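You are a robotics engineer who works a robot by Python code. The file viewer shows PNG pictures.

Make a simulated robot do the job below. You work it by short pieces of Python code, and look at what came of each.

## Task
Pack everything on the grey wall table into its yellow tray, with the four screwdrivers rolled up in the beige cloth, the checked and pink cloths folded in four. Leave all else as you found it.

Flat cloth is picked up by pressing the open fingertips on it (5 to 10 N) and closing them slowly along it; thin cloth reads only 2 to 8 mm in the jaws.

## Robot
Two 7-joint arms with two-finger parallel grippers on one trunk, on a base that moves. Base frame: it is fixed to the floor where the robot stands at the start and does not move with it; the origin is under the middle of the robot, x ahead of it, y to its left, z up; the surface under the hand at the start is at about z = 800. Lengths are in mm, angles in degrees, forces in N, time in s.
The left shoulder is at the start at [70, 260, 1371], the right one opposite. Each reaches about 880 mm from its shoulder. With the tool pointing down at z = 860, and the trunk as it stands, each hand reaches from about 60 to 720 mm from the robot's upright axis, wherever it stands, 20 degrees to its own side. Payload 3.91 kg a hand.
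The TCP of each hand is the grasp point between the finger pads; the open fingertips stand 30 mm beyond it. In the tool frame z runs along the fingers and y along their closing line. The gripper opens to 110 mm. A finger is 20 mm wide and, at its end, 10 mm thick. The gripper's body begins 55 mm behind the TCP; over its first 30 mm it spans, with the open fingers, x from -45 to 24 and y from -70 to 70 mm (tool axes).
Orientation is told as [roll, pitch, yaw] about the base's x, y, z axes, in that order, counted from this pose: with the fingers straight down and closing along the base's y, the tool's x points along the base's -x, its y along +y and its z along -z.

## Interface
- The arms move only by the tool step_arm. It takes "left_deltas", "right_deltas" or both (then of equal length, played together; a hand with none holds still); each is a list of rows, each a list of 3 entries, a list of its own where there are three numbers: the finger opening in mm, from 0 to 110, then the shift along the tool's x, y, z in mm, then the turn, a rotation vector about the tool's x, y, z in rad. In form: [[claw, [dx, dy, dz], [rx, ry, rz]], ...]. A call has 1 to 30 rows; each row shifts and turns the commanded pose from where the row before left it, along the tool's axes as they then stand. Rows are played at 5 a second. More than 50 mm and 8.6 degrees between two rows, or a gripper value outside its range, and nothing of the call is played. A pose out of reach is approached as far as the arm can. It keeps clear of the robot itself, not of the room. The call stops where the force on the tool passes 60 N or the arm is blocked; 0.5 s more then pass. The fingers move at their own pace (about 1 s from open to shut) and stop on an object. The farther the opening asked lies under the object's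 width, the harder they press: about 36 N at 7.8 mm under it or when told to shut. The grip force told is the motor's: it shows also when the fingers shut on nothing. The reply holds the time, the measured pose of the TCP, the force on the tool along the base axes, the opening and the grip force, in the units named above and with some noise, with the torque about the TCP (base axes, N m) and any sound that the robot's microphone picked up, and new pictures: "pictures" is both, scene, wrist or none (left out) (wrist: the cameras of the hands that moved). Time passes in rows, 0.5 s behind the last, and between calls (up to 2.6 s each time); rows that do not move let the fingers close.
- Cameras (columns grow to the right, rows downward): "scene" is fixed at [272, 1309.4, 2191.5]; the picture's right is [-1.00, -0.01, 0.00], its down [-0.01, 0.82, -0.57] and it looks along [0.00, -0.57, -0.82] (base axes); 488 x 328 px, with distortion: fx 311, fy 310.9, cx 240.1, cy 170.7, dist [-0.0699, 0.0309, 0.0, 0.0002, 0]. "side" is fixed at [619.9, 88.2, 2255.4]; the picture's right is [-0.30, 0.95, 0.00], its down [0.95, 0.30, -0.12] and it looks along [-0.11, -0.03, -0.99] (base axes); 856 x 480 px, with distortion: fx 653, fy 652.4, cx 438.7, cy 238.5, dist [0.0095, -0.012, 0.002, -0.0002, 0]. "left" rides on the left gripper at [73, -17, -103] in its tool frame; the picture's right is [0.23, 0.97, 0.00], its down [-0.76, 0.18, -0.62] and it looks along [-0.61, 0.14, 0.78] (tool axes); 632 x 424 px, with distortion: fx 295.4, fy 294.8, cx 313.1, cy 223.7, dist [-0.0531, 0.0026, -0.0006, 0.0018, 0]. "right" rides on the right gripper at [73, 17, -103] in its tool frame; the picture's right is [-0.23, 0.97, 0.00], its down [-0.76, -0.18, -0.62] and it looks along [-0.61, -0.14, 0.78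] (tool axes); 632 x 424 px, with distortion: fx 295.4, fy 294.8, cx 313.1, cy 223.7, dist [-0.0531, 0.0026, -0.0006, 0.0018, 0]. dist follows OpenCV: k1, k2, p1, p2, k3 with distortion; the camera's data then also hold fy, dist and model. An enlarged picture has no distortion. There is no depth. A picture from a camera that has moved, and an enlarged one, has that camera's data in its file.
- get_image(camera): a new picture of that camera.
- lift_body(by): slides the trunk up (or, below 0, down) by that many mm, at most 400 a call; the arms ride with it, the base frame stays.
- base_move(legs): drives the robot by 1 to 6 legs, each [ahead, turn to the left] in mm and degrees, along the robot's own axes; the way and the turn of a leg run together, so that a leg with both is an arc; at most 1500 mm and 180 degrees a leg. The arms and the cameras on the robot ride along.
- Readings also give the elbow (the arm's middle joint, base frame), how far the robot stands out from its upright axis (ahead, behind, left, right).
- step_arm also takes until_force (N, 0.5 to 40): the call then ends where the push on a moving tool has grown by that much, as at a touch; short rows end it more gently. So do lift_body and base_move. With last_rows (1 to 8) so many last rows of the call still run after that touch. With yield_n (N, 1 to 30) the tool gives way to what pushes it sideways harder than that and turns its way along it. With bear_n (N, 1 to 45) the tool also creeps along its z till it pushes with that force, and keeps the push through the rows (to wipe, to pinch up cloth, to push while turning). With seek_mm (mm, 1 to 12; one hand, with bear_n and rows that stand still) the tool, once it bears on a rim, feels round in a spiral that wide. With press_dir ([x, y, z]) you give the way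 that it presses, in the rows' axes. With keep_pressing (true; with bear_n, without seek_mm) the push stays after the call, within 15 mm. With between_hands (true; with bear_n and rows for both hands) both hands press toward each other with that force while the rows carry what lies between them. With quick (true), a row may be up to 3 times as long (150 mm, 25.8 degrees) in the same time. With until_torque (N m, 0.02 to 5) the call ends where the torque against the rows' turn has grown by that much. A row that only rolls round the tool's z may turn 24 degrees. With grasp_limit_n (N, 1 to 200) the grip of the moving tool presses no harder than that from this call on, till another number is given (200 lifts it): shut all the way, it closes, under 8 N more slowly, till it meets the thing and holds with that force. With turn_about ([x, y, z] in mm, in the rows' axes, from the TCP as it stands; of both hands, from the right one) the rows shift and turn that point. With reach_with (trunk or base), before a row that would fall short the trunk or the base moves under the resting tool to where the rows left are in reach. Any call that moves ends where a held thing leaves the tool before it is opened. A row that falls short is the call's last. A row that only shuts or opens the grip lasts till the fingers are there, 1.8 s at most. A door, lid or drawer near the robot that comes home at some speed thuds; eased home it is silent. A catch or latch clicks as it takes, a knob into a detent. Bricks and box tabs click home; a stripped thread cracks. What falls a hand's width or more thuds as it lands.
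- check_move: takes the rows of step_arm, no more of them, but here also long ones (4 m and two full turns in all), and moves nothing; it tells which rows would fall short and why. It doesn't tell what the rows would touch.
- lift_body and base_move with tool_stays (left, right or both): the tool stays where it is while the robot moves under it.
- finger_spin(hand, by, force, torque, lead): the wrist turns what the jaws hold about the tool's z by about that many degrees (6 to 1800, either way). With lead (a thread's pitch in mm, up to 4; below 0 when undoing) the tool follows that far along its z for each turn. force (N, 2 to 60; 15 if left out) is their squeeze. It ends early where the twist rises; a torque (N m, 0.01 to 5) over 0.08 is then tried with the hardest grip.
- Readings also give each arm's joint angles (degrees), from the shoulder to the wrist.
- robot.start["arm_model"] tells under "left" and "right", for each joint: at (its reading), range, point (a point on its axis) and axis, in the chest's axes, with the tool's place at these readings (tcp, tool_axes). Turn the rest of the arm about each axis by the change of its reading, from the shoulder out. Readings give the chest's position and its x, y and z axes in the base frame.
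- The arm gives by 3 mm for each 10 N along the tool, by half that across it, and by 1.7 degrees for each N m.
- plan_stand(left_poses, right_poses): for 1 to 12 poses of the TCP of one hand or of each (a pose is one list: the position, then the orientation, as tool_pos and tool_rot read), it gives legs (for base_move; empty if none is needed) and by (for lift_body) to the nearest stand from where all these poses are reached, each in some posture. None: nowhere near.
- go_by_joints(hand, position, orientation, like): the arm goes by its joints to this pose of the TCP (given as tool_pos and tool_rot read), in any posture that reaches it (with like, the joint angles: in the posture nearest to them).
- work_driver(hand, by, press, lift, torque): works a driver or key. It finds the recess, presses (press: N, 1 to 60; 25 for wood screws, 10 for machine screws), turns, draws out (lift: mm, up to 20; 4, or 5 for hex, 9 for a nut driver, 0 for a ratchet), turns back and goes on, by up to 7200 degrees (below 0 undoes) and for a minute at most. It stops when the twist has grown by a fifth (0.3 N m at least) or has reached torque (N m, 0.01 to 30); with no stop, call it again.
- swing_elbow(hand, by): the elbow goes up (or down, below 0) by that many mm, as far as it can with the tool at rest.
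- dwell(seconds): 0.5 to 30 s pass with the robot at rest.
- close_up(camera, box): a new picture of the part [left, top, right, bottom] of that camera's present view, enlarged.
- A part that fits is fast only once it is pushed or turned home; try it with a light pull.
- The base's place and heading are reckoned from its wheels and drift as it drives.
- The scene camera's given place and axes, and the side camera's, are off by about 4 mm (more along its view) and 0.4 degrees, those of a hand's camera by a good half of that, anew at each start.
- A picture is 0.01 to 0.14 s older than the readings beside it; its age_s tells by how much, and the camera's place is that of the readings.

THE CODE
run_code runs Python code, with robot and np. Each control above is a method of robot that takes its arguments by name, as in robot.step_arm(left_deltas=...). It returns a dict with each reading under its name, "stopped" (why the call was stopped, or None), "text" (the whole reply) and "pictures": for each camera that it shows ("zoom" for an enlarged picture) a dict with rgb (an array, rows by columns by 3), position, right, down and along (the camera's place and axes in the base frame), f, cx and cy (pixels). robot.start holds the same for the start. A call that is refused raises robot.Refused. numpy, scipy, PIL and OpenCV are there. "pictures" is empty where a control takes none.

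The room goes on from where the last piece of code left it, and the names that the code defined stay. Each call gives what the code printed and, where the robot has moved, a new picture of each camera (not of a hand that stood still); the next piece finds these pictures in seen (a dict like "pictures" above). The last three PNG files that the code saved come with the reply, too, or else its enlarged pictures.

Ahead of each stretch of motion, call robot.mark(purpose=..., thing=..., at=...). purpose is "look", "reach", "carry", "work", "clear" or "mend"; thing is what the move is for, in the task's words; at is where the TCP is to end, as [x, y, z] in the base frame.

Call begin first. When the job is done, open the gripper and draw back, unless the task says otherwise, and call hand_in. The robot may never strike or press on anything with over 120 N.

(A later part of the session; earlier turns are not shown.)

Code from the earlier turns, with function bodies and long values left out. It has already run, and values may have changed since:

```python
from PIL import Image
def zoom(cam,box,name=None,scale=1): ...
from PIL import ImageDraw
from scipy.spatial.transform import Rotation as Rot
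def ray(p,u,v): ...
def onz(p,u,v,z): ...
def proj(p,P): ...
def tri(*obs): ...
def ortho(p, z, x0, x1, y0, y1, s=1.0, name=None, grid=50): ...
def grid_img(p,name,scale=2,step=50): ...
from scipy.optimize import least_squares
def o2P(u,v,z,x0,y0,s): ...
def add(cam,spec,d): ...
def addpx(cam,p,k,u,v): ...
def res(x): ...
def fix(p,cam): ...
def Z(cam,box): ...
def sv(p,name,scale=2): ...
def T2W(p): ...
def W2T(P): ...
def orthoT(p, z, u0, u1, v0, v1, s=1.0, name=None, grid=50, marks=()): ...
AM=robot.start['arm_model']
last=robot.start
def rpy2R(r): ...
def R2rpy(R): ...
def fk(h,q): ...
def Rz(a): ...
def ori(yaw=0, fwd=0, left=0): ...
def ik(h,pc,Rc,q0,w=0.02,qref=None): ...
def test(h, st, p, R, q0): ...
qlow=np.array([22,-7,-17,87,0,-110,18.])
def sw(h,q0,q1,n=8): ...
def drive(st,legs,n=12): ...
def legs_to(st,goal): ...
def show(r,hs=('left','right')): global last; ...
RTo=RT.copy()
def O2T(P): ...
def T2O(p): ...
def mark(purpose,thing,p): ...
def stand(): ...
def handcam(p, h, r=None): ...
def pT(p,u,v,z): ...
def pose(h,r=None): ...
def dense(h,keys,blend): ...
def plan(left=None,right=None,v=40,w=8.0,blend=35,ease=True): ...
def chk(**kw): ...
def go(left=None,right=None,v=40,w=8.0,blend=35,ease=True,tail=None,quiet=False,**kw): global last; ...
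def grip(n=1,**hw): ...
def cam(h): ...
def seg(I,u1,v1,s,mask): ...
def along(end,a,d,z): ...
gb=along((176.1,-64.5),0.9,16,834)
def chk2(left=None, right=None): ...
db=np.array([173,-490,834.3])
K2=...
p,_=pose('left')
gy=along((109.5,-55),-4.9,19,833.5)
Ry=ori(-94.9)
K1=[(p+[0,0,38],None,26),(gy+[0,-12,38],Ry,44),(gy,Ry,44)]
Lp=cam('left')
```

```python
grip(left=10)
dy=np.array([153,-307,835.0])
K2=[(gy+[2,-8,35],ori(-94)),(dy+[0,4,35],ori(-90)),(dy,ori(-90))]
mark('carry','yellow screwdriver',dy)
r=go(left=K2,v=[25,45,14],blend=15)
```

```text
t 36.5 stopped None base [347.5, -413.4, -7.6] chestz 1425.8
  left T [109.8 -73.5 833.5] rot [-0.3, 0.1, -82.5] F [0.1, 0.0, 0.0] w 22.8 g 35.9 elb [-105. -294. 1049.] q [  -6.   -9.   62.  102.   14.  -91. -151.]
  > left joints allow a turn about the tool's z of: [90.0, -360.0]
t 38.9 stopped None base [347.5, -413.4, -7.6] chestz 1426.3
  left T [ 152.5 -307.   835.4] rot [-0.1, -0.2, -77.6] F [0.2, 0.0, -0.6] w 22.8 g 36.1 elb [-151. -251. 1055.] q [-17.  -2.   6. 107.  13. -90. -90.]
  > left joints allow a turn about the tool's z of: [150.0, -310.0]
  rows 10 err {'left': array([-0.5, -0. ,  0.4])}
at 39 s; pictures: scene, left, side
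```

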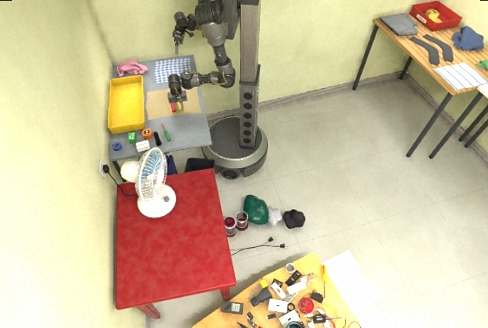

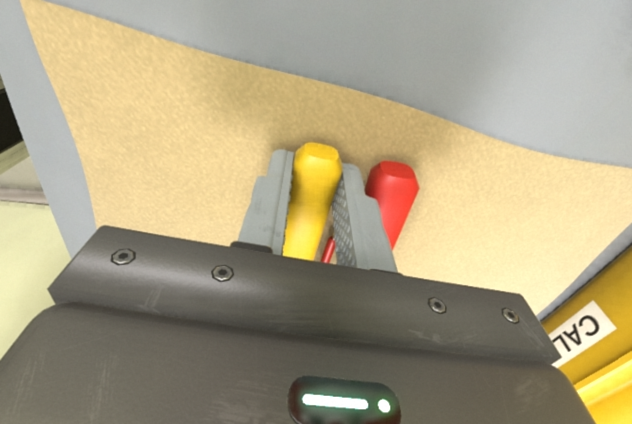

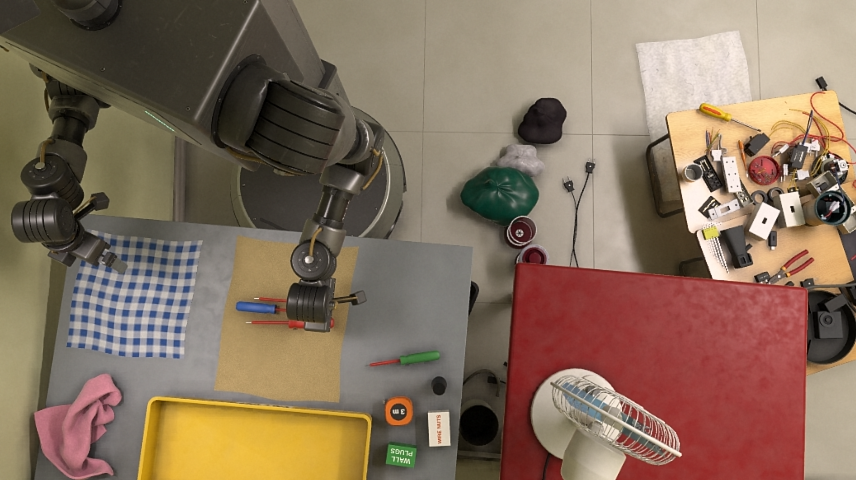

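```python
p,_=pose('left')
Rt0=ori(0,60);gt=np.array([305,-49,862])-15*Rt0[:,2]
Rt1=ori(90,0,-24);dt=np.array([421,-555,826])-15*Rt1[:,2]
K1=[(p+[0,0,38],None,29),(gt-55*Rt0[:,2]+[0,-10,0],Rt0,56),(gt,Rt0,56)]
K2=[(gt+[-3,-8,40],ori(3,57)),((345,-300,935),ori(45,25,-10)),(dt+[0,10,60],Rt1),(dt,Rt1)]
chk(left=K1+K2)
```

```text
rows 33
left hand would fall short: row 3, 4, 5, 6, 7, 8, 9, 10, 11, 12, 13, 14 (row 3: the arm would meet the robot's body; short by 40.0 mm and 16.0 degrees; another posture of the arm reaches the last pose; with reach_with the robot looks for a place from which the rows are in reach)
at 39 s; pictures: scene, side
```

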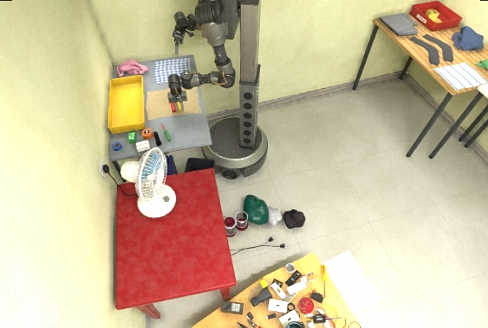

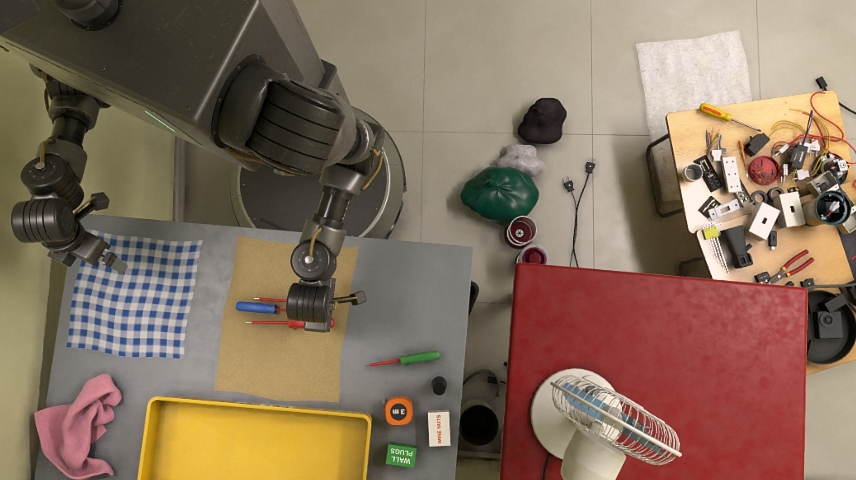

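```python
for b in (0,20,35,50):
    Rt0=Rz(b)@ori(0,60);gt=np.array([305,-49,862])-15*Rt0[:,2]
    K1=[(p+[0,0,36],None,29),((225,-220,880),ori(-35+b*.4,15,b*.2),45),(gt-50*Rt0[:,2],Rt0,56),(gt,Rt0,56)]
    K2=[(gt+[-3,-8,40],Rz(b)@ori(3,57)),((350,-300,935),ori(45+b/2,22,-5)),(dt+[0,10,60],Rt1),(dt,Rt1)]
    print(b);chk2(left=K1+K2)
```

```text
0
left hand would fall short: row 2, 3, 4, 5, 6, 7 (row 2: the arm would meet the robot's body; short by 10.0 mm and 5.0 degrees; another posture of the arm reaches the last pose; with reach_with the robot looks for a place from which the rows are in reach)
20
left hand would fall short: row 3 (row 3: the arm would meet the robot's body; short by 145.0 mm and 59.0 degrees; another posture of the arm reaches the last pose; with reach_with the robot looks for a place from which the rows are in reach)
35
left hand would fall short: row 7 (row 7: the arm would meet the robot's body; short by 89.0 mm and 15.0 degrees; another posture of the arm reaches the last pose; with reach_with the robot looks for a place from which the rows are in reach)
50
left hand would fall short: row 7 (row 7: the arm would meet the robot's body; short by 84.0 mm and 12.0 degrees; another posture of the arm reaches the last pose; with reach_with the robot looks for a place from which the rows are in reach)
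at 39 s; pictures: scene, side
```

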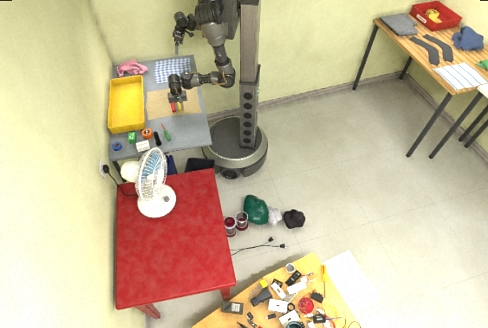

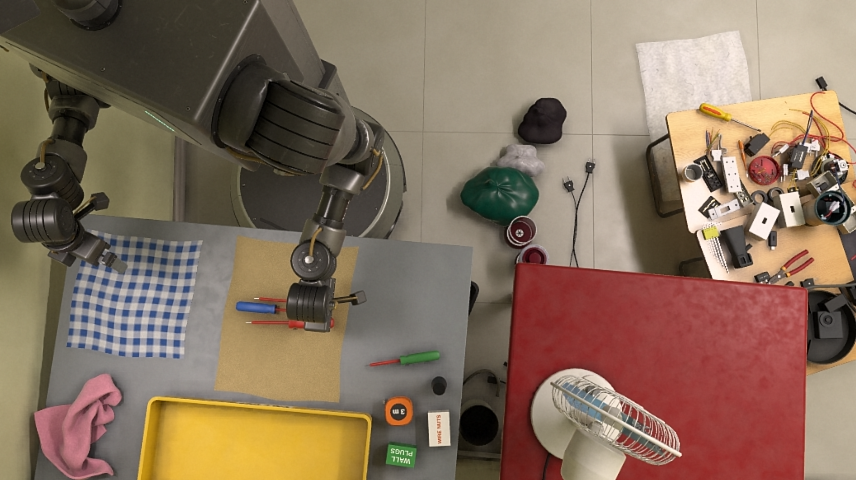

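```python
def chestT(r=None):
    r=r or last
    return O2T(r['chest position']),RTo.T@np.array(r['chest axes']).T
def jac(h,q):
    p,Rr,pts,ax=fk(h,q)
    return p,Rr,np.r_[np.cross(ax,p-pts).T,ax.T*200]
def sim(h,every=3,q=None,**kw):
    rows,tr=plan(**kw);o,B=chestT();q=np.array(last[h+'_joint angles'] if q is None else q,float)
    for i,(p,Rm) in enumerate(zip(*tr[h])):
        for it in range(4):
            pp,Rr,J=jac(h,q);e=np.r_[B.T@(p-o)-pp,Rot.from_matrix(B.T@Rm@Rr.T).as_rotvec()*200]
            q=q+np.degrees(J.T@np.linalg.solve(J@J.T+25*np.eye(6),e))
        if i%every==0 or i==len(tr[h][0])-1: print(i,p.round(),q.round(),'elb chest',fk(h,q)[2][3].round(),'T',(B@fk(h,q)[2][3]+o).round())
    return q
for b in (0,35):
    Rt0=Rz(b)@ori(0,60);gt=np.array([305,-49,862])-15*Rt0[:,2]
    K1=[(p+[0,0,36],None,29),((225,-220,880),ori(-35+b*.4,15,b*.2),45),(gt-50*Rt0[:,2],Rt0,56),(gt,Rt0,56)]
    K2=[(gt+[-3,-8,40],Rz(b)@ori(3,57)),((350,-300,935),ori(45+b/2,22,-5)),(dt+[0,10,60],Rt1),(dt,Rt1)]
    print(b);sim('left',left=K1+K2)
```

```text
0
0 [ 153. -307.  835.] [-17.  -2.   6. 107.  13. -90. -90.] elb chest [ -10.  250. -371.] T [-150. -251. 1055.]
3 [ 169. -287.  873.] [-16.  -3.  10. 114.  18. -94. -86.] elb chest [  -7.  248. -372.] T [-148. -254. 1055.]
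6 [ 199. -251.  877.] [-12.  -8.  21. 113.  25. -89. -82.] elb chest [  17.  220. -374.] T [-135. -289. 1053.]
9 [ 224. -210.  881.] [ -1. -18.  43. 111.  27. -81. -87.] elb chest [  83.  163. -367.] T [ -93. -365. 1060.]
12 [ 236. -139.  887.] [  50.  -10.  133.  108.  -14.  -85. -121.] elb chest [ 347.  219. -256.] T [ 173. -404. 1170.]
15 [247. -69. 892.] [  56.   17.  157.   98.  -16.  -97. -134.] elb chest [ 350.  380. -227.] T [ 232. -254. 1200.]
18 [293. -72. 909.] [  60.   13.  151.   98.  -11.  -91. -125.] elb chest [ 373.  363. -204.] T [ 248. -278. 1223.]
21 [ 318. -172.  922.] [  63.  -12.  129.  108.   11.  -72. -102.] elb chest [ 396.  207. -187.] T [ 215. -432. 1239.]
24 [ 343. -274.  932.] [ 65. -23. 109. 104.  50. -52. -97.] elb chest [ 390.  139. -164.] T [ 187. -494. 1263.]
27 [ 372. -374.  924.] [ 72. -24. 113.  90.  55. -32. -74.] elb chest [ 406.  132. -122.] T [ 199. -506. 1304.]
30 [ 401. -473.  909.] [ 75. -19. 122.  66.  56. -17. -45.] elb chest [ 419.  164. -112.] T [ 223. -480. 1314.]
33 [ 421. -546.  857.] [ 63.  -4. 135.  21.  51.   4. -18.] elb chest [ 399.  255. -190.] T [ 235. -388. 1237.]
34 [ 421. -549.  840.] [ 59.   0. 159.  13.  42.  22. -33.] elb chest [ 379.  273. -219.] T [ 223. -364. 1207.]
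35
0 [ 153. -307.  835.] [-17.  -2.   6. 107.  13. -90. -90.] elb chest [ -10.  250. -371.] T [-150. -251. 1055.]
3 [ 167. -290.  872.] [-17.  -0.   7. 114.  18. -94. -82.] elb chest [ -12.  261. -371.] T [-148. -240. 1056.]
6 [ 190. -262.  876.] [-16.  -0.   9. 113.  26. -89. -69.] elb chest [  -7.  263. -372.] T [-143. -240. 1055.]
9 [ 214. -232.  879.] [-15.   2.   9. 112.  36. -84. -54.] elb chest [   1.  278. -373.] T [-130. -229. 1053.]
12 [ 232. -193.  883.] [-10. -13.  30. 112.  26. -69. -51.] elb chest [  29.  193. -371.] T [-134. -318. 1055.]
15 [ 243. -145.  888.] [ -6. -21.  52. 110.  -1. -49. -29.] elb chest [  51.  149. -362.] T [-128. -367. 1064.]
18 [256. -98. 892.] [ -4. -21.  59. 104.  -3. -29. -14.] elb chest [  63.  150. -363.] T [-116. -370. 1063.]
21 [294. -74. 907.] [  3. -17.  61. 101.   1. -32.  -9.] elb chest [ 104.  173. -368.] T [ -70. -363. 1058.]
24 [ 318. -172.  921.] [ 15. -24.  57. 107.  26. -55. -21.] elb chest [ 179.  133. -341.] T [ -14. -426. 1086.]
27 [ 344. -274.  932.] [ 27. -22.  48. 102.  70. -66. -41.] elb chest [ 249.  142. -313.] T [  56. -442. 1113.]
30 [ 375. -385.  922.] [ 38. -23.  49.  82.  81. -62. -29.] elb chest [ 307.  137. -269.] T [ 108. -467. 1157.]
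33 [ 409. -498.  906.] [ 50. -21.  58.  54.  69. -57.   3.] elb chest [ 359.  148. -219.] T [ 160. -475. 1208.]
36 [ 421. -549.  840.] [ 54.  -9.  66.  13.  40. -42.  39.] elb chest [ 382.  231. -214.] T [ 211. -405. 1213.]
at 39 s; pictures: none, as the robot has not moved
```

```python
def ikE(h,p,Rm,ey,q0=None,r=None):
    o,B=chestT(r);pc=B.T@(np.array(p)-o);Rc=B.T@Rm;lo,hi=np.array(AM[h]['range']).T;sg=1 if h=='left' else -1
    def f(q):
        pp,Rr,pts,_=fk(h,q)
        return np.r_[pp-pc,Rot.from_matrix(Rr@Rc.T).as_rotvec()*200,0.03*(sg*pts[3][1]-ey),0.01*max(0,pts[3][2]+250)]
    q0=np.array(last[h+'_joint angles'] if q0 is None else q0,float)
    s=least_squares(f,np.clip(q0,lo+4.1,hi-4.1),bounds=(lo+4,hi-4),max_nfev=100)
    return s.x,float(np.linalg.norm(s.fun[:6]))
def jpath(h,q0,q1,n=7):
    o,B=chestT()
    for t in np.linspace(0,1,n):
        q=np.array(q0)*(1-t)+np.array(q1)*t;p,Rr,pts,_=fk(h,q);P=B@p+o;Rm=B@Rr
        print(round(t,2),P.round(),'z',Rm[:,2].round(2),'cam',(P+Rm@[73,0,-103]).round(),'elb',(B@pts[3]+o).round(),q.round())
def gj(h,p,Rm,q):
    return show(robot.go_by_joints(hand=h,position=[float(x) for x in T2O(p)],orientation=[float(x) for x in R2rpy(RTo@Rm)],like=[float(x) for x in q]),(h,))
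b=20
Rt0=Rz(b)@ori(0,60);gt=np.array([305,-49,862])-15*Rt0[:,2]
qa,e=ikE('left',p+[0,0,40],pose('left')[1],250)
for ey in (330,400):
    qb,e=ikE('left',gt-50*Rt0[:,2],Rt0,ey,qlow);print(ey,e);jpath('left',qa,qb)
    q=qb
    sav=last;last=dict(last);last['left_tool_pos']=T2O(gt-50*Rt0[:,2]);last['left_tool_rot']=R2rpy(RTo@Rt0)
    K2=[(gt+[-3,-8,40],Rz(b)@ori(3,57)),((350,-300,935),ori(45+b/2,22,-5)),(dt+[0,10,60],Rt1),(dt,Rt1)]
    sim('left',q=qb,left=[(gt,Rt0)]+K2);last=sav
```

```text
330 4.885106104894901e-12
0.0 [ 153. -307.  875.] z [-0. -0. -1.] cam [ 153. -234.  978.] elb [-153. -250. 1056.] [-17.  -2.   8. 115.   4. -98. -83.]
0.17 [ 176. -272.  859.] z [ 0.16  0.04 -0.99] cam [ 135. -207.  960.] elb [-161. -233. 1059.] [-19.  -0.  11. 112.   6. -85. -65.]
0.33 [ 198. -233.  851.] z [ 0.31  0.09 -0.95] cam [ 121. -185.  939.] elb [-168. -216. 1063.] [-21.   1.  13. 110.   7. -72. -47.]
0.5 [ 217. -191.  850.] z [ 0.46  0.15 -0.87] cam [ 113. -167.  917.] elb [-176. -199. 1068.] [-23.   3.  15. 108.   8. -60. -30.]
0.67 [ 233. -148.  858.] z [ 0.6   0.21 -0.78] cam [ 114. -149.  899.] elb [-183. -182. 1074.] [-25.   5.  17. 105.   9. -47. -12.]
0.83 [ 245. -107.  873.] z [ 0.71  0.26 -0.65] cam [ 122. -131.  886.] elb [-189. -166. 1080.] [-27.   7.  20. 103.  11. -34.   6.]
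1.0 [252. -68. 895.] z [ 0.81  0.3  -0.5 ] cam [ 134. -111.  883.] elb [-195. -149. 1088.] [-29.   9.  22. 100.  12. -22.  24.]
0 [252. -68. 894.] [-29.   9.  22. 100.  12. -22.  24.] elb chest [ -88.  330. -338.] T [-195. -149. 1088.]
3 [295. -83. 911.] [-23.  11.  23. 103.   7. -36.  30.] elb chest [ -49.  344. -351.] T [-155. -150. 1076.]
6 [ 321. -183.  923.] [-11.   5.  21. 109.   5. -64.  38.] elb chest [  24.  303. -374.] T [-100. -214. 1052.]
9 [ 346. -285.  933.] [  3.  -4.  23. 106.   5. -83.  45.] elb chest [ 115.  245. -377.] T [ -35. -299. 1050.]
12 [ 378. -393.  921.] [ 14.  -6.  14.  91.  15. -90.  60.] elb chest [ 192.  227. -358.] T [  31. -343. 1068.]
15 [ 410. -503.  905.] [ 30. -13.  21.  66.  21. -85.  70.] elb chest [ 278.  184. -308.] T [  97. -413. 1119.]
18 [ 421. -549.  840.] [ 41. -12.  35.  34.  15. -65.  75.] elb chest [ 333.  199. -267.] T [ 154. -417. 1159.]
400 5.100064095169656e-13
0.0 [ 153. -307.  875.] z [-0. -0. -1.] cam [ 153. -234.  978.] elb [-153. -250. 1056.] [-17.  -2.   8. 115.   4. -98. -83.]
0.17 [ 173. -270.  858.] z [ 0.15  0.05 -0.99] cam [ 132. -207.  959.] elb [-160. -221. 1060.] [-20.   2.   8. 112.   8. -85. -64.]
0.33 [ 193. -228.  848.] z [ 0.3   0.12 -0.95] cam [ 115. -185.  938.] elb [-165. -191. 1067.] [-22.   6.   8. 110.  12. -73. -44.]
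0.5 [ 211. -185.  847.] z [ 0.44  0.19 -0.88] cam [ 107. -167.  916.] elb [-170. -162. 1076.] [-25.   9.   7. 107.  15. -61. -25.]
0.67 [ 227. -142.  855.] z [ 0.58  0.25 -0.78] cam [ 108. -148.  897.] elb [-174. -134. 1086.] [-28.  13.   7. 105.  19. -48.  -5.]
0.83 [ 241. -103.  871.] z [ 0.7   0.29 -0.65] cam [ 118. -130.  885.] elb [-177. -107. 1099.] [-30.  17.   6. 102.  23. -36.  15.]
1.0 [252. -68. 895.] z [ 0.81  0.3  -0.5 ] cam [ 134. -111.  883.] elb [-178.  -81. 1114.] [-33.  21.   6. 100.  27. -24.  34.]
0 [252. -68. 894.] [-33.  21.   6. 100.  27. -24.  34.] elb chest [ -95.  400. -312.] T [-178.  -81. 1114.]
3 [295. -83. 911.] [-27.  23.   8. 103.  19. -38.  41.] elb chest [ -60.  415. -321.] T [-140.  -79. 1105.]
6 [ 321. -183.  923.] [-15.  16.  11. 109.   2. -64.  57.] elb chest [   5.  372. -357.] T [ -93. -142. 1069.]
9 [ 346. -285.  933.] [  2.  -3.  26. 105. -17. -83.  64.] elb chest [ 113.  256. -377.] T [ -33. -288. 1049.]
12 [ 378. -393.  921.] [ 14.  -6.  19.  91.  -7. -90.  78.] elb chest [ 190.  229. -359.] T [  30. -340. 1067.]
15 [ 410. -503.  905.] [ 28. -12.  22.  67.   1. -86.  88.] elb chest [ 271.  195. -315.] T [  94. -400. 1111.]
18 [ 421. -549.  840.] [ 38. -10.  29.  36.   2. -67.  90.] elb chest [ 324.  210. -278.] T [ 149. -404. 1149.]
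at 39 s; pictures: none, as the robot has not moved
```

```python
p,_=pose('left')
mark('clear','yellow screwdriver',p+[8,8,58])
grip(left=28)
go(left=[(p+[0,0,30],None,28),(p+[8,8,58],None,56)],v=25,blend=10,quiet=True)
pre=gt-50*Rt0[:,2]
qb,e=ikE('left',pre,Rt0,350,qlow)
mark('reach','torch',gt)
r=gj('left',pre,Rt0,qb)
Lp=cam('left')
im=Image.fromarray(Lp['rgb']).resize((1264,848));d=ImageDraw.Draw(im)
for P in [(305,-49,800),(305,-49,862),(305,-49,894)]:
    u_,v_=proj(Lp,T2W(P))[0]*2;d.ellipse([u_-4,v_-4,u_+4,v_+4],outline='red')
im.save('a.png')
```

```text
t 39.7 stopped None base [347.5, -413.4, -7.6] chestz 1426.3
  left T [ 153.2 -306.9  836.4] rot [0.3, -0.2, -77.3] F [0.1, 0.2, 0.1] w 27.5 g 0.1 elb [-151. -251. 1055.] q [-17.  -2.   6. 107.  13. -90. -90.]
  > left joints allow a turn about the tool's z of: [150.0, -310.0]
  rows 4 err {'left': array([-0.8, -0.5, -0.6])}
t 43.6 stopped None base [347.5, -413.4, -7.6] chestz 1426.2
  left T [252.5 -67.8 894.6] rot [-0.4, -59.9, 33.2] F [-1.7, 0.5, 0.2] w 55.8 g 0.1 elb [-193. -132. 1094.] q [-30.  12.  18. 100.  15. -22.  27.]
at 44 s; pictures: scene, left, side, a.png
```

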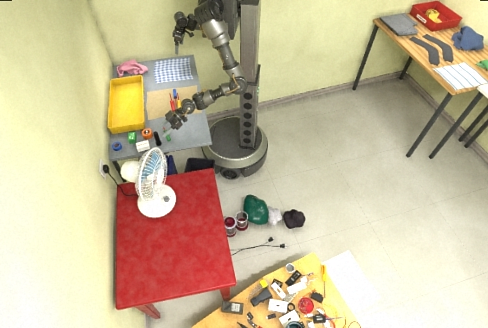

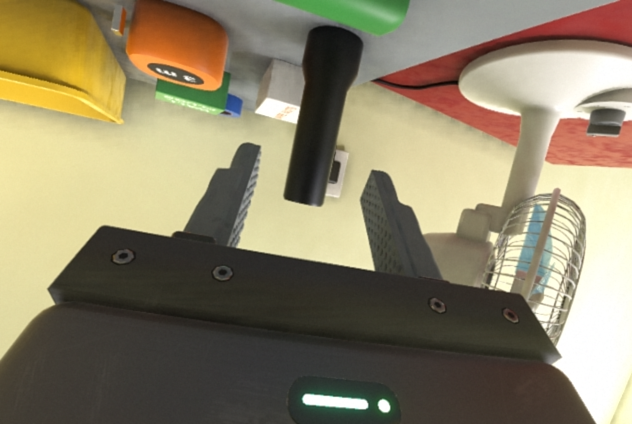

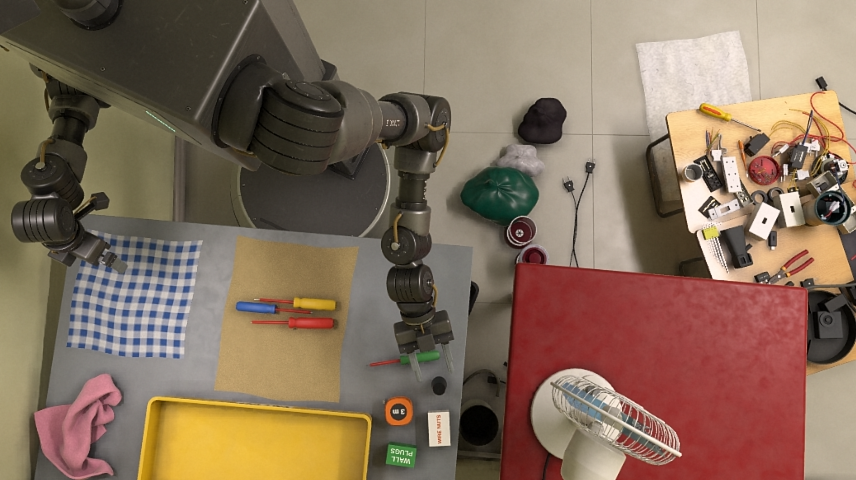

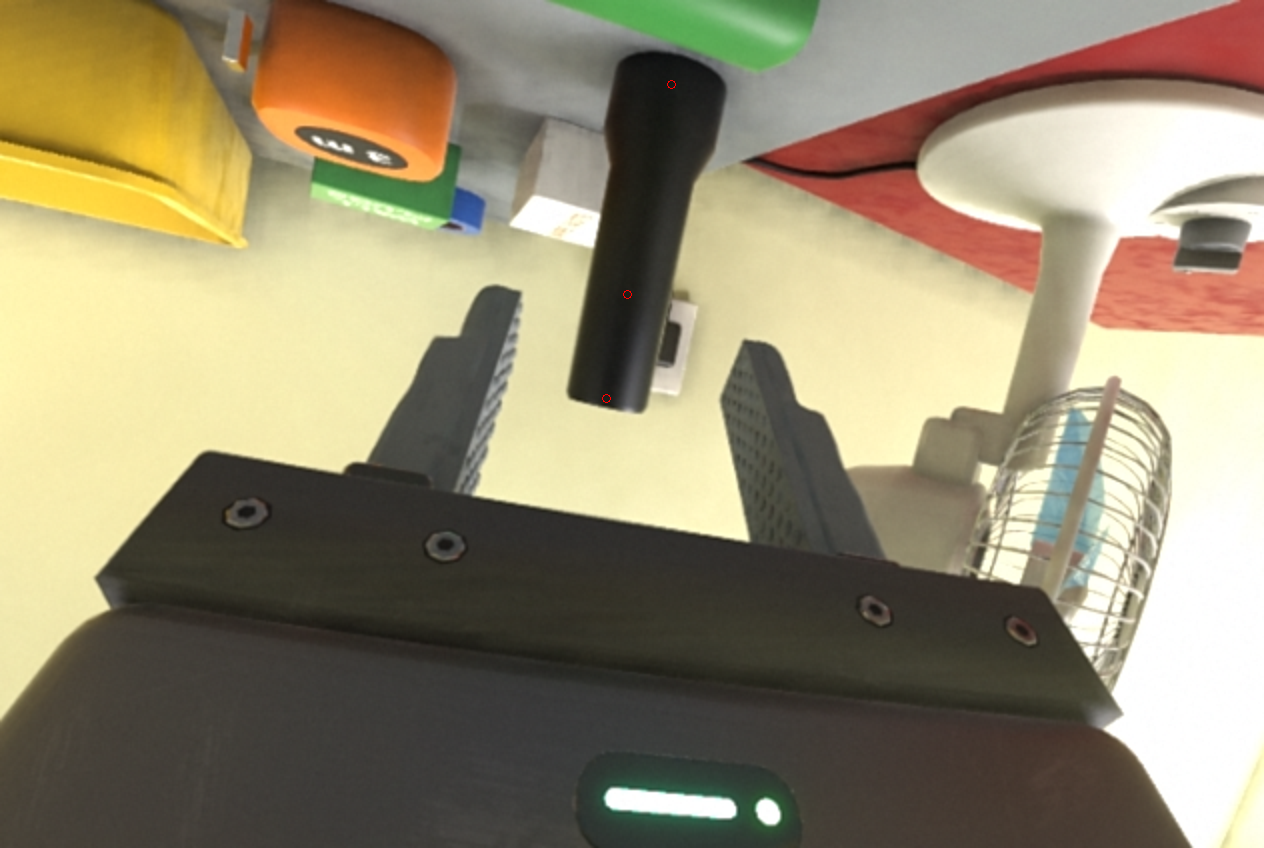

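```python
K2=[(gt+[-3,-8,40],Rz(b)@ori(3,57)),((345,-300,935),ori(45+b/2,22,-5)),(dt+[-4,10,58],Rt1),(dt+[0,0,6],Rt1)]
chk(left=[(gt,Rt0)]+K2)
go(left=[(gt,Rt0)],v=20,quiet=True)
r=grip(left=12)
```

```text
rows 18
every row is in reach
  rows 4 err {'left': array([-0.2, -0.3, -0.6])}
t 45.6 stopped None base [347.5, -413.4, -7.6] chestz 1426.2
  left T [292.7 -53.8 869.7] rot [0.3, -60.2, 32.3] F [-1.8, 0.6, 0.3] w 24.8 g 35.8 elb [-148. -130. 1082.] q [-24.  15.  18.  90.  13. -19.  28.]
  > left joints allow a turn about the tool's z of: [250.0, -180.0]
at 46 s; pictures: scene, left, side
```

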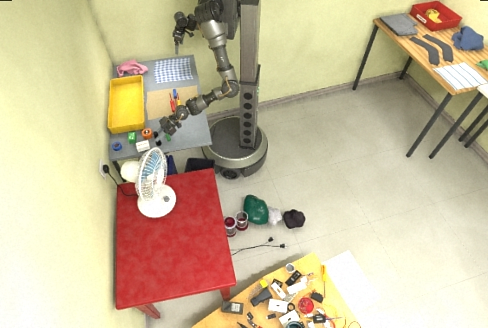

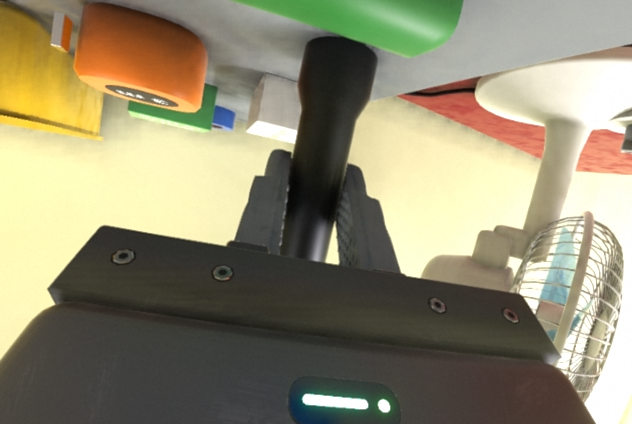

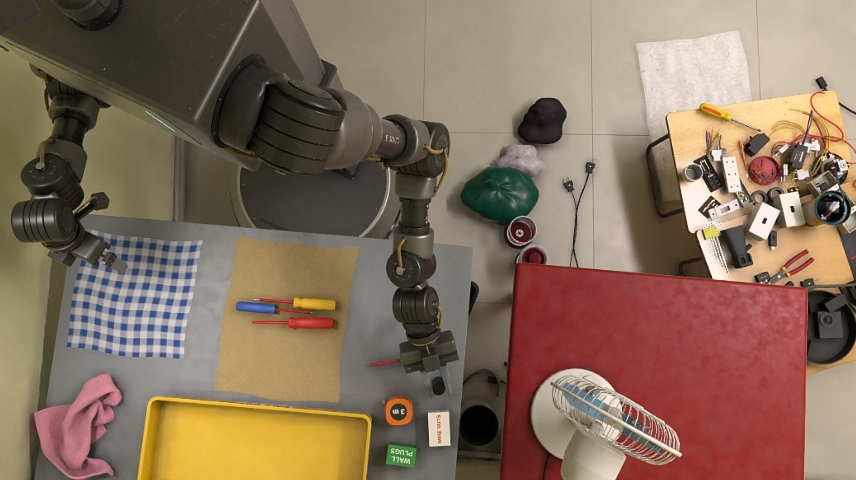

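```python
pp,RR=pose('left');head=RR.T@(np.array([305,-49,806])-pp)
K2=[(gt+[-3,-8,42],Rz(b)@ori(3,57)),((350,-300,945),ori(45+b/2,22,-5)),(dt+[0,8,66],Rt1),(dt+[0,0,8],Rt1)]
_,tr=plan(left=K2,v=[25,45,45,22],blend=25)
print([tuple((a+m@head).round()) for a,m in zip(*tr['left'])][-12:])
mark('carry','torch',dt)
r=go(left=K2,v=[25,45,45,22],blend=25)
r=go(left=[(dt+[0,0,-6],Rt1)],v=3,ease=False,until_force=2.5)
```

```text
[(np.float64(326.0), np.float64(-267.0), np.float64(880.0)), (np.float64(333.0), np.float64(-308.0), np.float64(889.0)), (np.float64(341.0), np.float64(-349.0), np.float64(897.0)), (np.float64(353.0), np.float64(-393.0), np.float64(896.0)), (np.float64(365.0), np.float64(-437.0), np.float64(893.0)), (np.float64(378.0), np.float64(-480.0), np.float64(892.0)), (np.float64(392.0), np.float64(-522.0), np.float64(890.0)), (np.float64(407.0), np.float64(-564.0), np.float64(888.0)), (np.float64(419.0), np.float64(-599.0), np.float64(880.0)), (np.float64(421.0), np.float64(-607.0), np.float64(860.0)), (np.float64(421.0), np.float64(-610.0), np.float64(838.0)), (np.float64(421.0), np.float64(-611.0), np.float64(828.0))]
t 50.1 stopped None base [347.5, -413.4, -7.6] chestz 1426.2
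  left T [ 420.1 -549.   846.6] rot [0.3, 24.1, 102.5] F [0.3, -0.4, -1.1] w 24.8 g 36.7 elb [ 148. -420. 1156.] q [ 40. -13.  34.  38.  15. -68.  76.]
  > left joints allow a turn about the tool's z of: [330.0, -140.0]
  rows 18 err {'left': array([-0.9, -0.1, -1.1])}
t 51.7 stopped stopped in row 5 (left hand): the force on the tool changed by as much as was asked; the commanded pose now lies on the row's line, as far along as the tool got base [347.5, -413.4, -7.6] chestz 1426.1
  left T [ 420.4 -549.1  838.2] rot [-0.2, 24.1, 102.9] F [0.0, -0.3, -0.6] w 24.8 g 36.0 elb [ 152. -418. 1157.] q [ 40. -12.  35.  35.  14. -65.  76.]
  > left joints allow a turn about the tool's z of: [320.0, -130.0]
  > stopped in row 5 (left hand): the force on the tool changed by as much as was asked; the commanded pose now lies on the row's line, as far along as the tool got
  rows 5 err {'left': array([-0.6, -0.2,  4.5])}
at 52 s; pictures: scene, left, side
```

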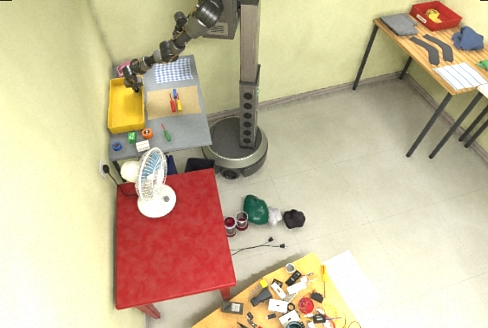

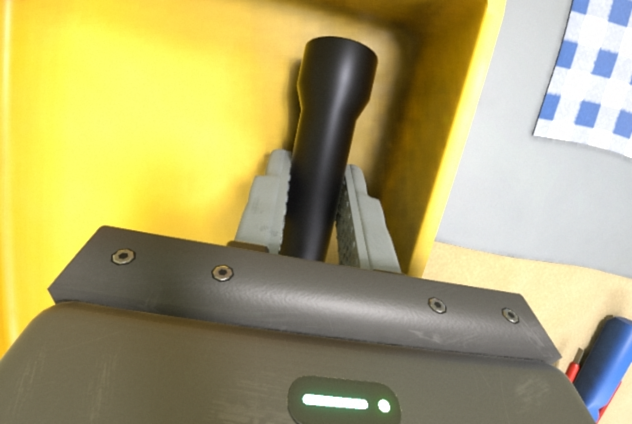

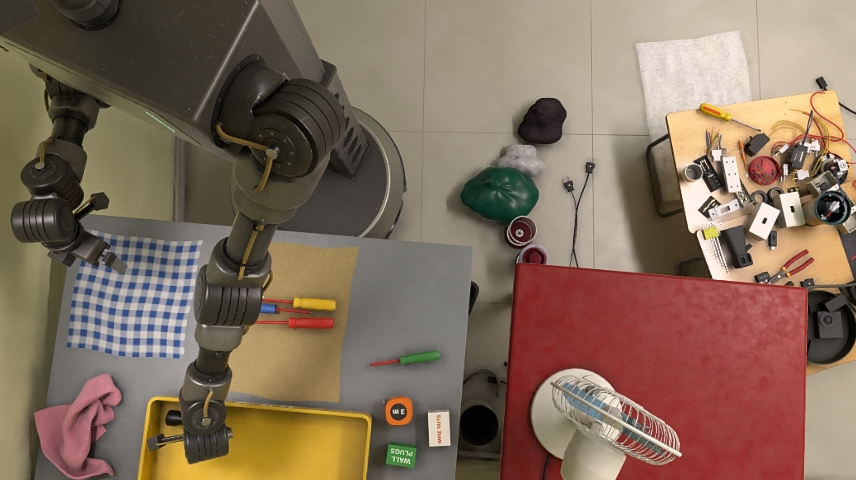

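```python
p,Rr=pose('left')
mark('clear','torch',p+[0,15,70])
grip(left=35)
gg=along((241,-53.5),13.3,18,833.5);Rgg=ori(103.3)
K1=[(p+[0,12,70],None,35),(gg+[8,-20,48],Rgg,42),(gg,Rgg,42)]
sim('left',left=K1);chk(left=K1)
mark('reach','green screwdriver',gg)
r=go(left=K1,v=[28,47,18],blend=15)
orthoT(Z('side',[205,265,365,385]),811,100,260,-560,-240,3.5,'b.png')
```

```text
t 52.2 stopped None base [347.5, -413.4, -7.6] chestz 1426.2
  left T [ 420.5 -549.3  838. ] rot [-0.1, 24.1, 102.9] F [-0.1, -0.4, 0.0] w 34.7 g 0.0 elb [ 152. -417. 1158.] q [ 40. -12.  35.  34.  14. -65.  76.]
  > left joints allow a turn about the tool's z of: [320.0, -130.0]
0 [ 420. -549.  838.] [ 40. -12.  35.  34.  14. -65.  76.] elb chest [ 332.  200. -268.] T [ 153. -417. 1158.]
3 [ 407. -500.  906.] [ 31. -14.  24.  65.  24. -87.  72.] elb chest [ 284.  183. -303.] T [ 102. -416. 1123.]
6 [ 366. -391.  899.] [ 20.  -7.  20.  81.  27. -97.  71.] elb chest [ 223.  223. -345.] T [  59. -357. 1081.]
9 [ 325. -282.  893.] [  11.   -1.   23.   91.   27. -101.   69.] elb chest [ 168.  265. -367.] T [  22. -299. 1060.]
12 [ 284. -173.  886.] [   4.    4.   31.   95.   27. -102.   64.] elb chest [ 124.  300. -374.] T [  -7. -251. 1053.]
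15 [248. -78. 849.] [  3.   5.  44.  88.  25. -94.  54.] elb chest [ 110.  314. -374.] T [ -15. -233. 1053.]
16 [245. -71. 834.] [  4.   4.  47.  84.  24. -90.  52.] elb chest [ 116.  312. -373.] T [ -10. -237. 1053.]
rows 16
every row is in reach
t 56.1 stopped None base [347.5, -413.4, -7.6] chestz 1426.2
  left T [245.9 -70.6 834.9] rot [-0.3, 0.0, 116.1] F [0.1, 0.1, 0.1] w 40.8 g 0.0 elb [ -10. -238. 1053.] q [  4.   4.  47.  85.  26. -90.  51.]
  > left joints allow a turn about the tool's z of: [360.0, -240.0]
  rows 17 err {'left': array([0.8, 0.4, 1.4])}
at 56 s; pictures: scene, left, side, b.png
```

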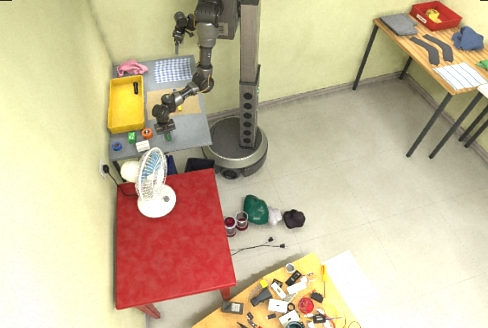

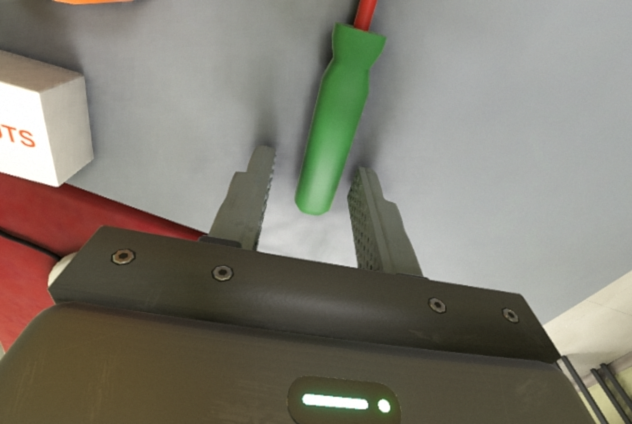

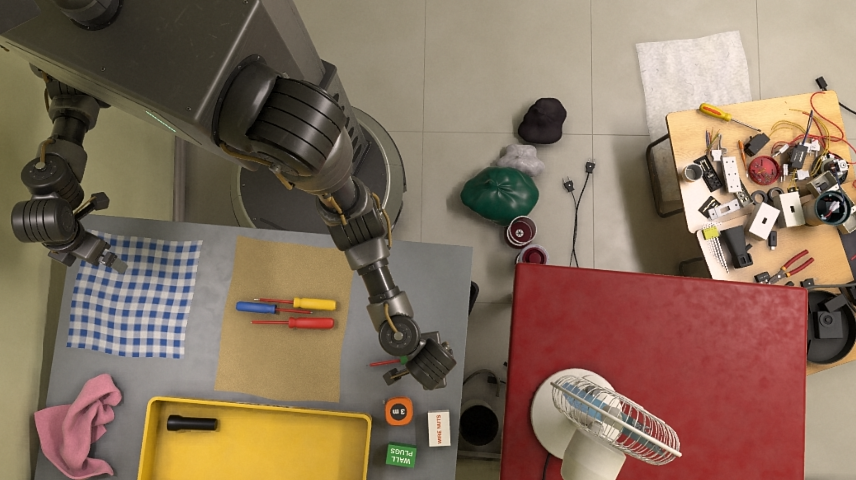

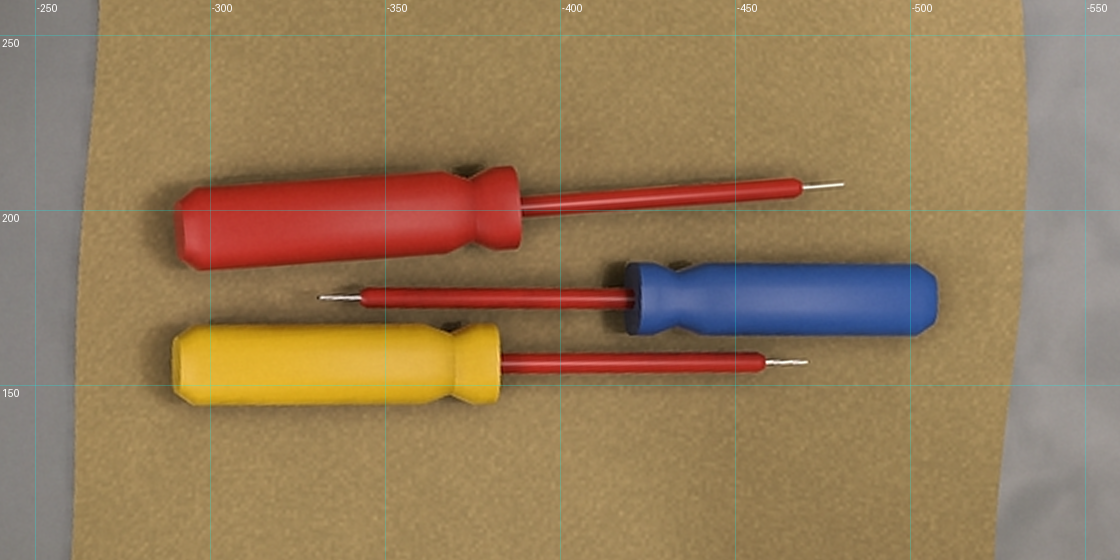

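```python
dg=np.array([135,-485,836.0])
K2=[(gg+[0,-10,34],ori(98)),((235,-180,870),ori(50)),((225,-290,870),ori(0)),((195,-400,870),ori(-45)),(dg+[0,0,34],ori(-90)),(dg,ori(-90))]
sim('left',left=K2,every=4);chk(left=K2)
```

```text
0 [246. -71. 835.] [  4.   4.  47.  85.  26. -90.  51.] elb chest [ 117.  312. -373.] T [ -10. -237. 1053.]
4 [ 241. -123.  869.] [ -1.   2.  39.  97.  18. -98.  41.] elb chest [  88.  295. -378.] T [ -43. -243. 1049.]
8 [ 234. -188.  870.] [ -4.  -1.  32. 102.   8. -98.  27.] elb chest [  71.  270. -380.] T [ -67. -261. 1047.]
12 [ 228. -256.  870.] [ -6.  -3.  24. 104.  -3. -98.  15.] elb chest [  61.  254. -379.] T [ -82. -272. 1047.]
16 [ 215. -328.  870.] [ -7.  -4.  14. 105. -13. -98.   3.] elb chest [  56.  244. -379.] T [ -91. -280. 1047.]
20 [ 191. -402.  870.] [ -7.  -4.   3. 105. -23. -99.  -7.] elb chest [  56.  237. -379.] T [ -93. -286. 1047.]
24 [ 152. -461.  870.] [ -7.  -4.  -6. 104. -34. -99. -18.] elb chest [  54.  229. -378.] T [ -98. -293. 1048.]
27 [ 135. -485.  836.] [ -5.  -0. -15.  97. -37. -92. -18.] elb chest [  66.  252. -380.] T [ -78. -276. 1047.]
rows 27
every row is in reach
at 56 s; pictures: scene, side
```

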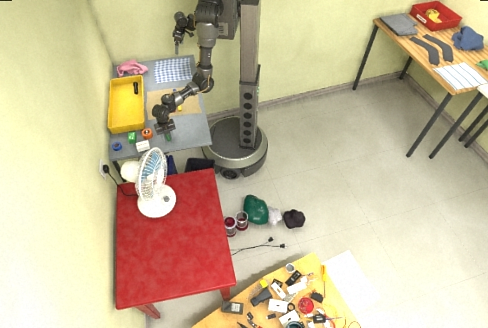

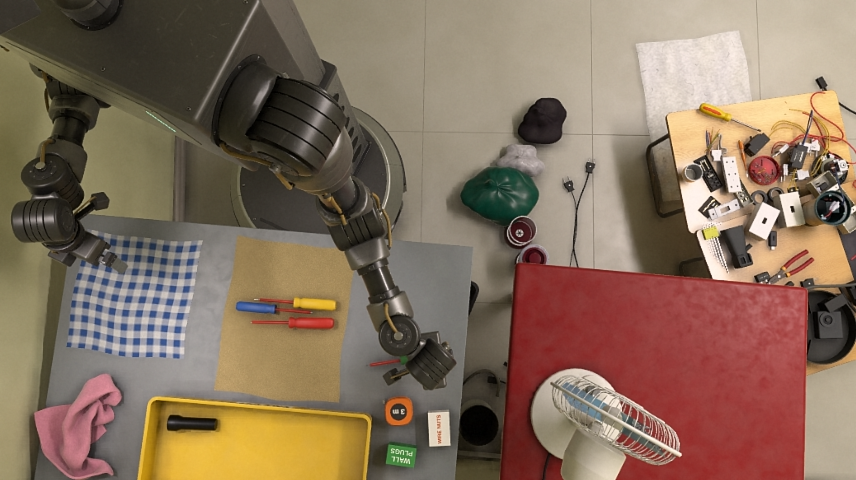

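```python
grip(left=8)
mark('carry','green screwdriver',dg)
r=go(left=K2,v=[25,45,45,45,45,14],blend=30)
```

```text
t 56.6 stopped None base [347.5, -413.4, -7.6] chestz 1426.2
  left T [246.  -70.7 834.7] rot [-0.2, 0.0, 116.1] F [0.2, 0.2, 0.1] w 19.7 g 36.0 elb [  -9. -237. 1053.] q [  4.   4.  47.  85.  26. -90.  51.]
  > left joints allow a turn about the tool's z of: [360.0, -240.0]
t 62.7 stopped None base [347.5, -413.4, -7.6] chestz 1426.5
  left T [ 134.  -483.8  835.5] rot [-0.1, 0.1, -77.4] F [0.3, 0.1, -0.3] w 19.7 g 35.7 elb [ -79. -276. 1047.] q [ -5.  -0. -15.  97. -38. -92. -17.]
  > left joints allow a turn about the tool's z of: [190.0, -280.0]
  rows 29 err {'left': array([-1. ,  1.2, -0.5])}
at 63 s; pictures: scene, left, side
```

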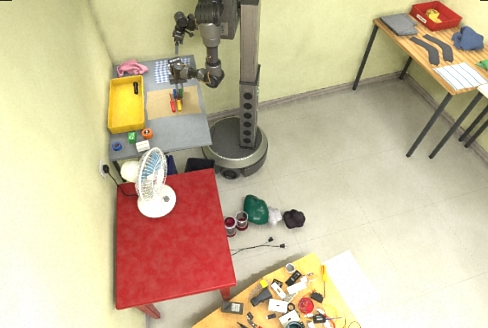

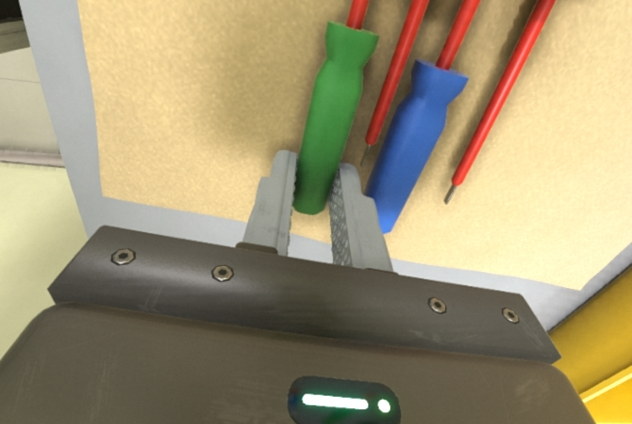

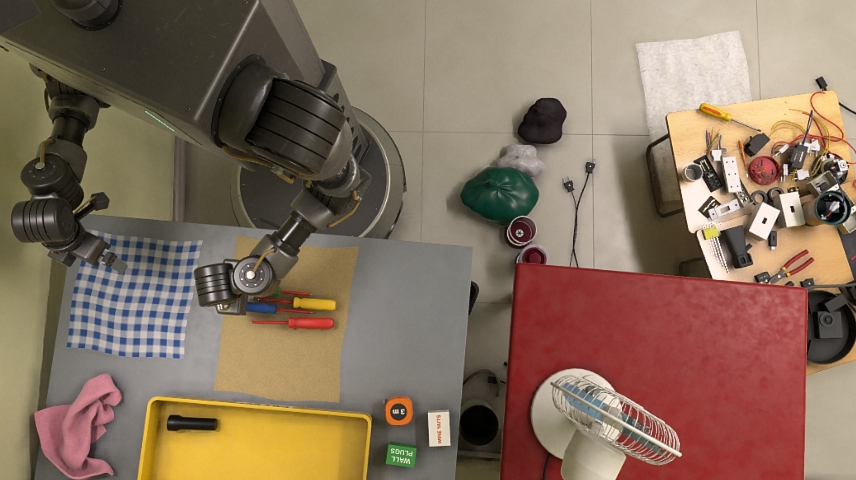

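```python
p,Rr=pose('left')
def leanyaw(yaw,lean): return Rz(yaw)@ori(0,lean)
Rm_=leanyaw(7,20);gm=np.array([368+3,-130,811])-30*Rm_[:,2]
up=gm+[-10,0,125]
K1=[(p+[0,0,36],None,25),((240,-330,915),ori(-50,8),60),(up,Rm_,78)]
sim('left',left=K1);chk(left=K1)
mark('clear','green screwdriver',p+[0,0,36])
grip(left=25)
mark('reach','tape measure',gm)
r=go(left=K1,v=[22,45,45],blend=20)
r=show(robot.lift_body(by=-70))
Lp=cam('left');orthoT(Lp,828,310,520,-220,10,4,'a.png',marks=[(368.1,-130.6),(363.8,-68.4),(358.7,-24),(427.7,-15.2),(433.1,-59.3),(435.4,-145),(438,-85.6),pose('left')[0]])
```

```text
0 [ 134. -484.  836.] [ -5.  -0. -15.  97. -38. -92. -17.] elb chest [  66.  252. -380.] T [ -78. -276. 1047.]
3 [ 165. -438.  884.] [  -8.   -6.   -0.  108.  -37. -100.  -22.] elb chest [  48.  224. -377.] T [-105. -296. 1049.]
6 [ 224. -353.  909.] [ -6.  -6.  16. 112. -30. -99. -23.] elb chest [  60.  227. -378.] T [ -93. -296. 1048.]
9 [ 272. -273.  929.] [ -1.  -7.  31. 112. -22. -97. -24.] elb chest [  89.  230. -378.] T [ -64. -304. 1049.]
12 [ 315. -195.  948.] [  6.  -5.  42. 109. -14. -95. -20.] elb chest [ 129.  250. -375.] T [ -19. -299. 1052.]
15 [ 351. -131.  964.] [ 10.   0.  48. 104.  -8. -93. -14.] elb chest [ 159.  286. -368.] T [  21. -276. 1058.]
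rows 15
every row is in reach
t 63.3 stopped None base [347.5, -413.4, -7.6] chestz 1426.5
  left T [ 133.9 -483.9  835.7] rot [-0.1, 0.1, -77.3] F [0.1, 0.2, 0.1] w 24.5 g 0.0 elb [ -79. -276. 1047.] q [ -5.  -0. -15.  97. -38. -92. -17.]
  > left joints allow a turn about the tool's z of: [190.0, -280.0]
t 66.8 stopped None base [347.5, -413.4, -7.6] chestz 1426.6
  left T [ 351.4 -131.9  963.9] rot [0.0, -19.9, 19.7] F [-0.3, 0.4, 0.0] w 77.5 g 0.1 elb [  21. -275. 1059.] q [ 10.   0.  48. 104.  -8. -93. -14.]
  > left joints allow a turn about the tool's z of: [210.0, -240.0]
  rows 15 err {'left': array([ 0.6, -0.7, -0.3])}
t 68.3 stopped None base [347.5, -413.4, -7.6] chestz 1356.6
  left T [ 351.6 -131.7  894.7] rot [0.1, -19.9, 19.6] F [-0.5, 0.7, 0.1] w 77.5 g 0.1 elb [  22. -277.  989.] q [ 11.   0.  48. 104. -10. -93. -12.]
  right T [  91.5 -750.3  914.9] rot [-0.1, -12.0, -7.7] F [0.1, 0.1, 0.0] w 110.2 g 0.0 elb [-227. -781.  978.] q [   0.    4.  -26.  120.   -5. -108.   31.]
at 68 s; pictures: scene, right, left, side, a.png
```

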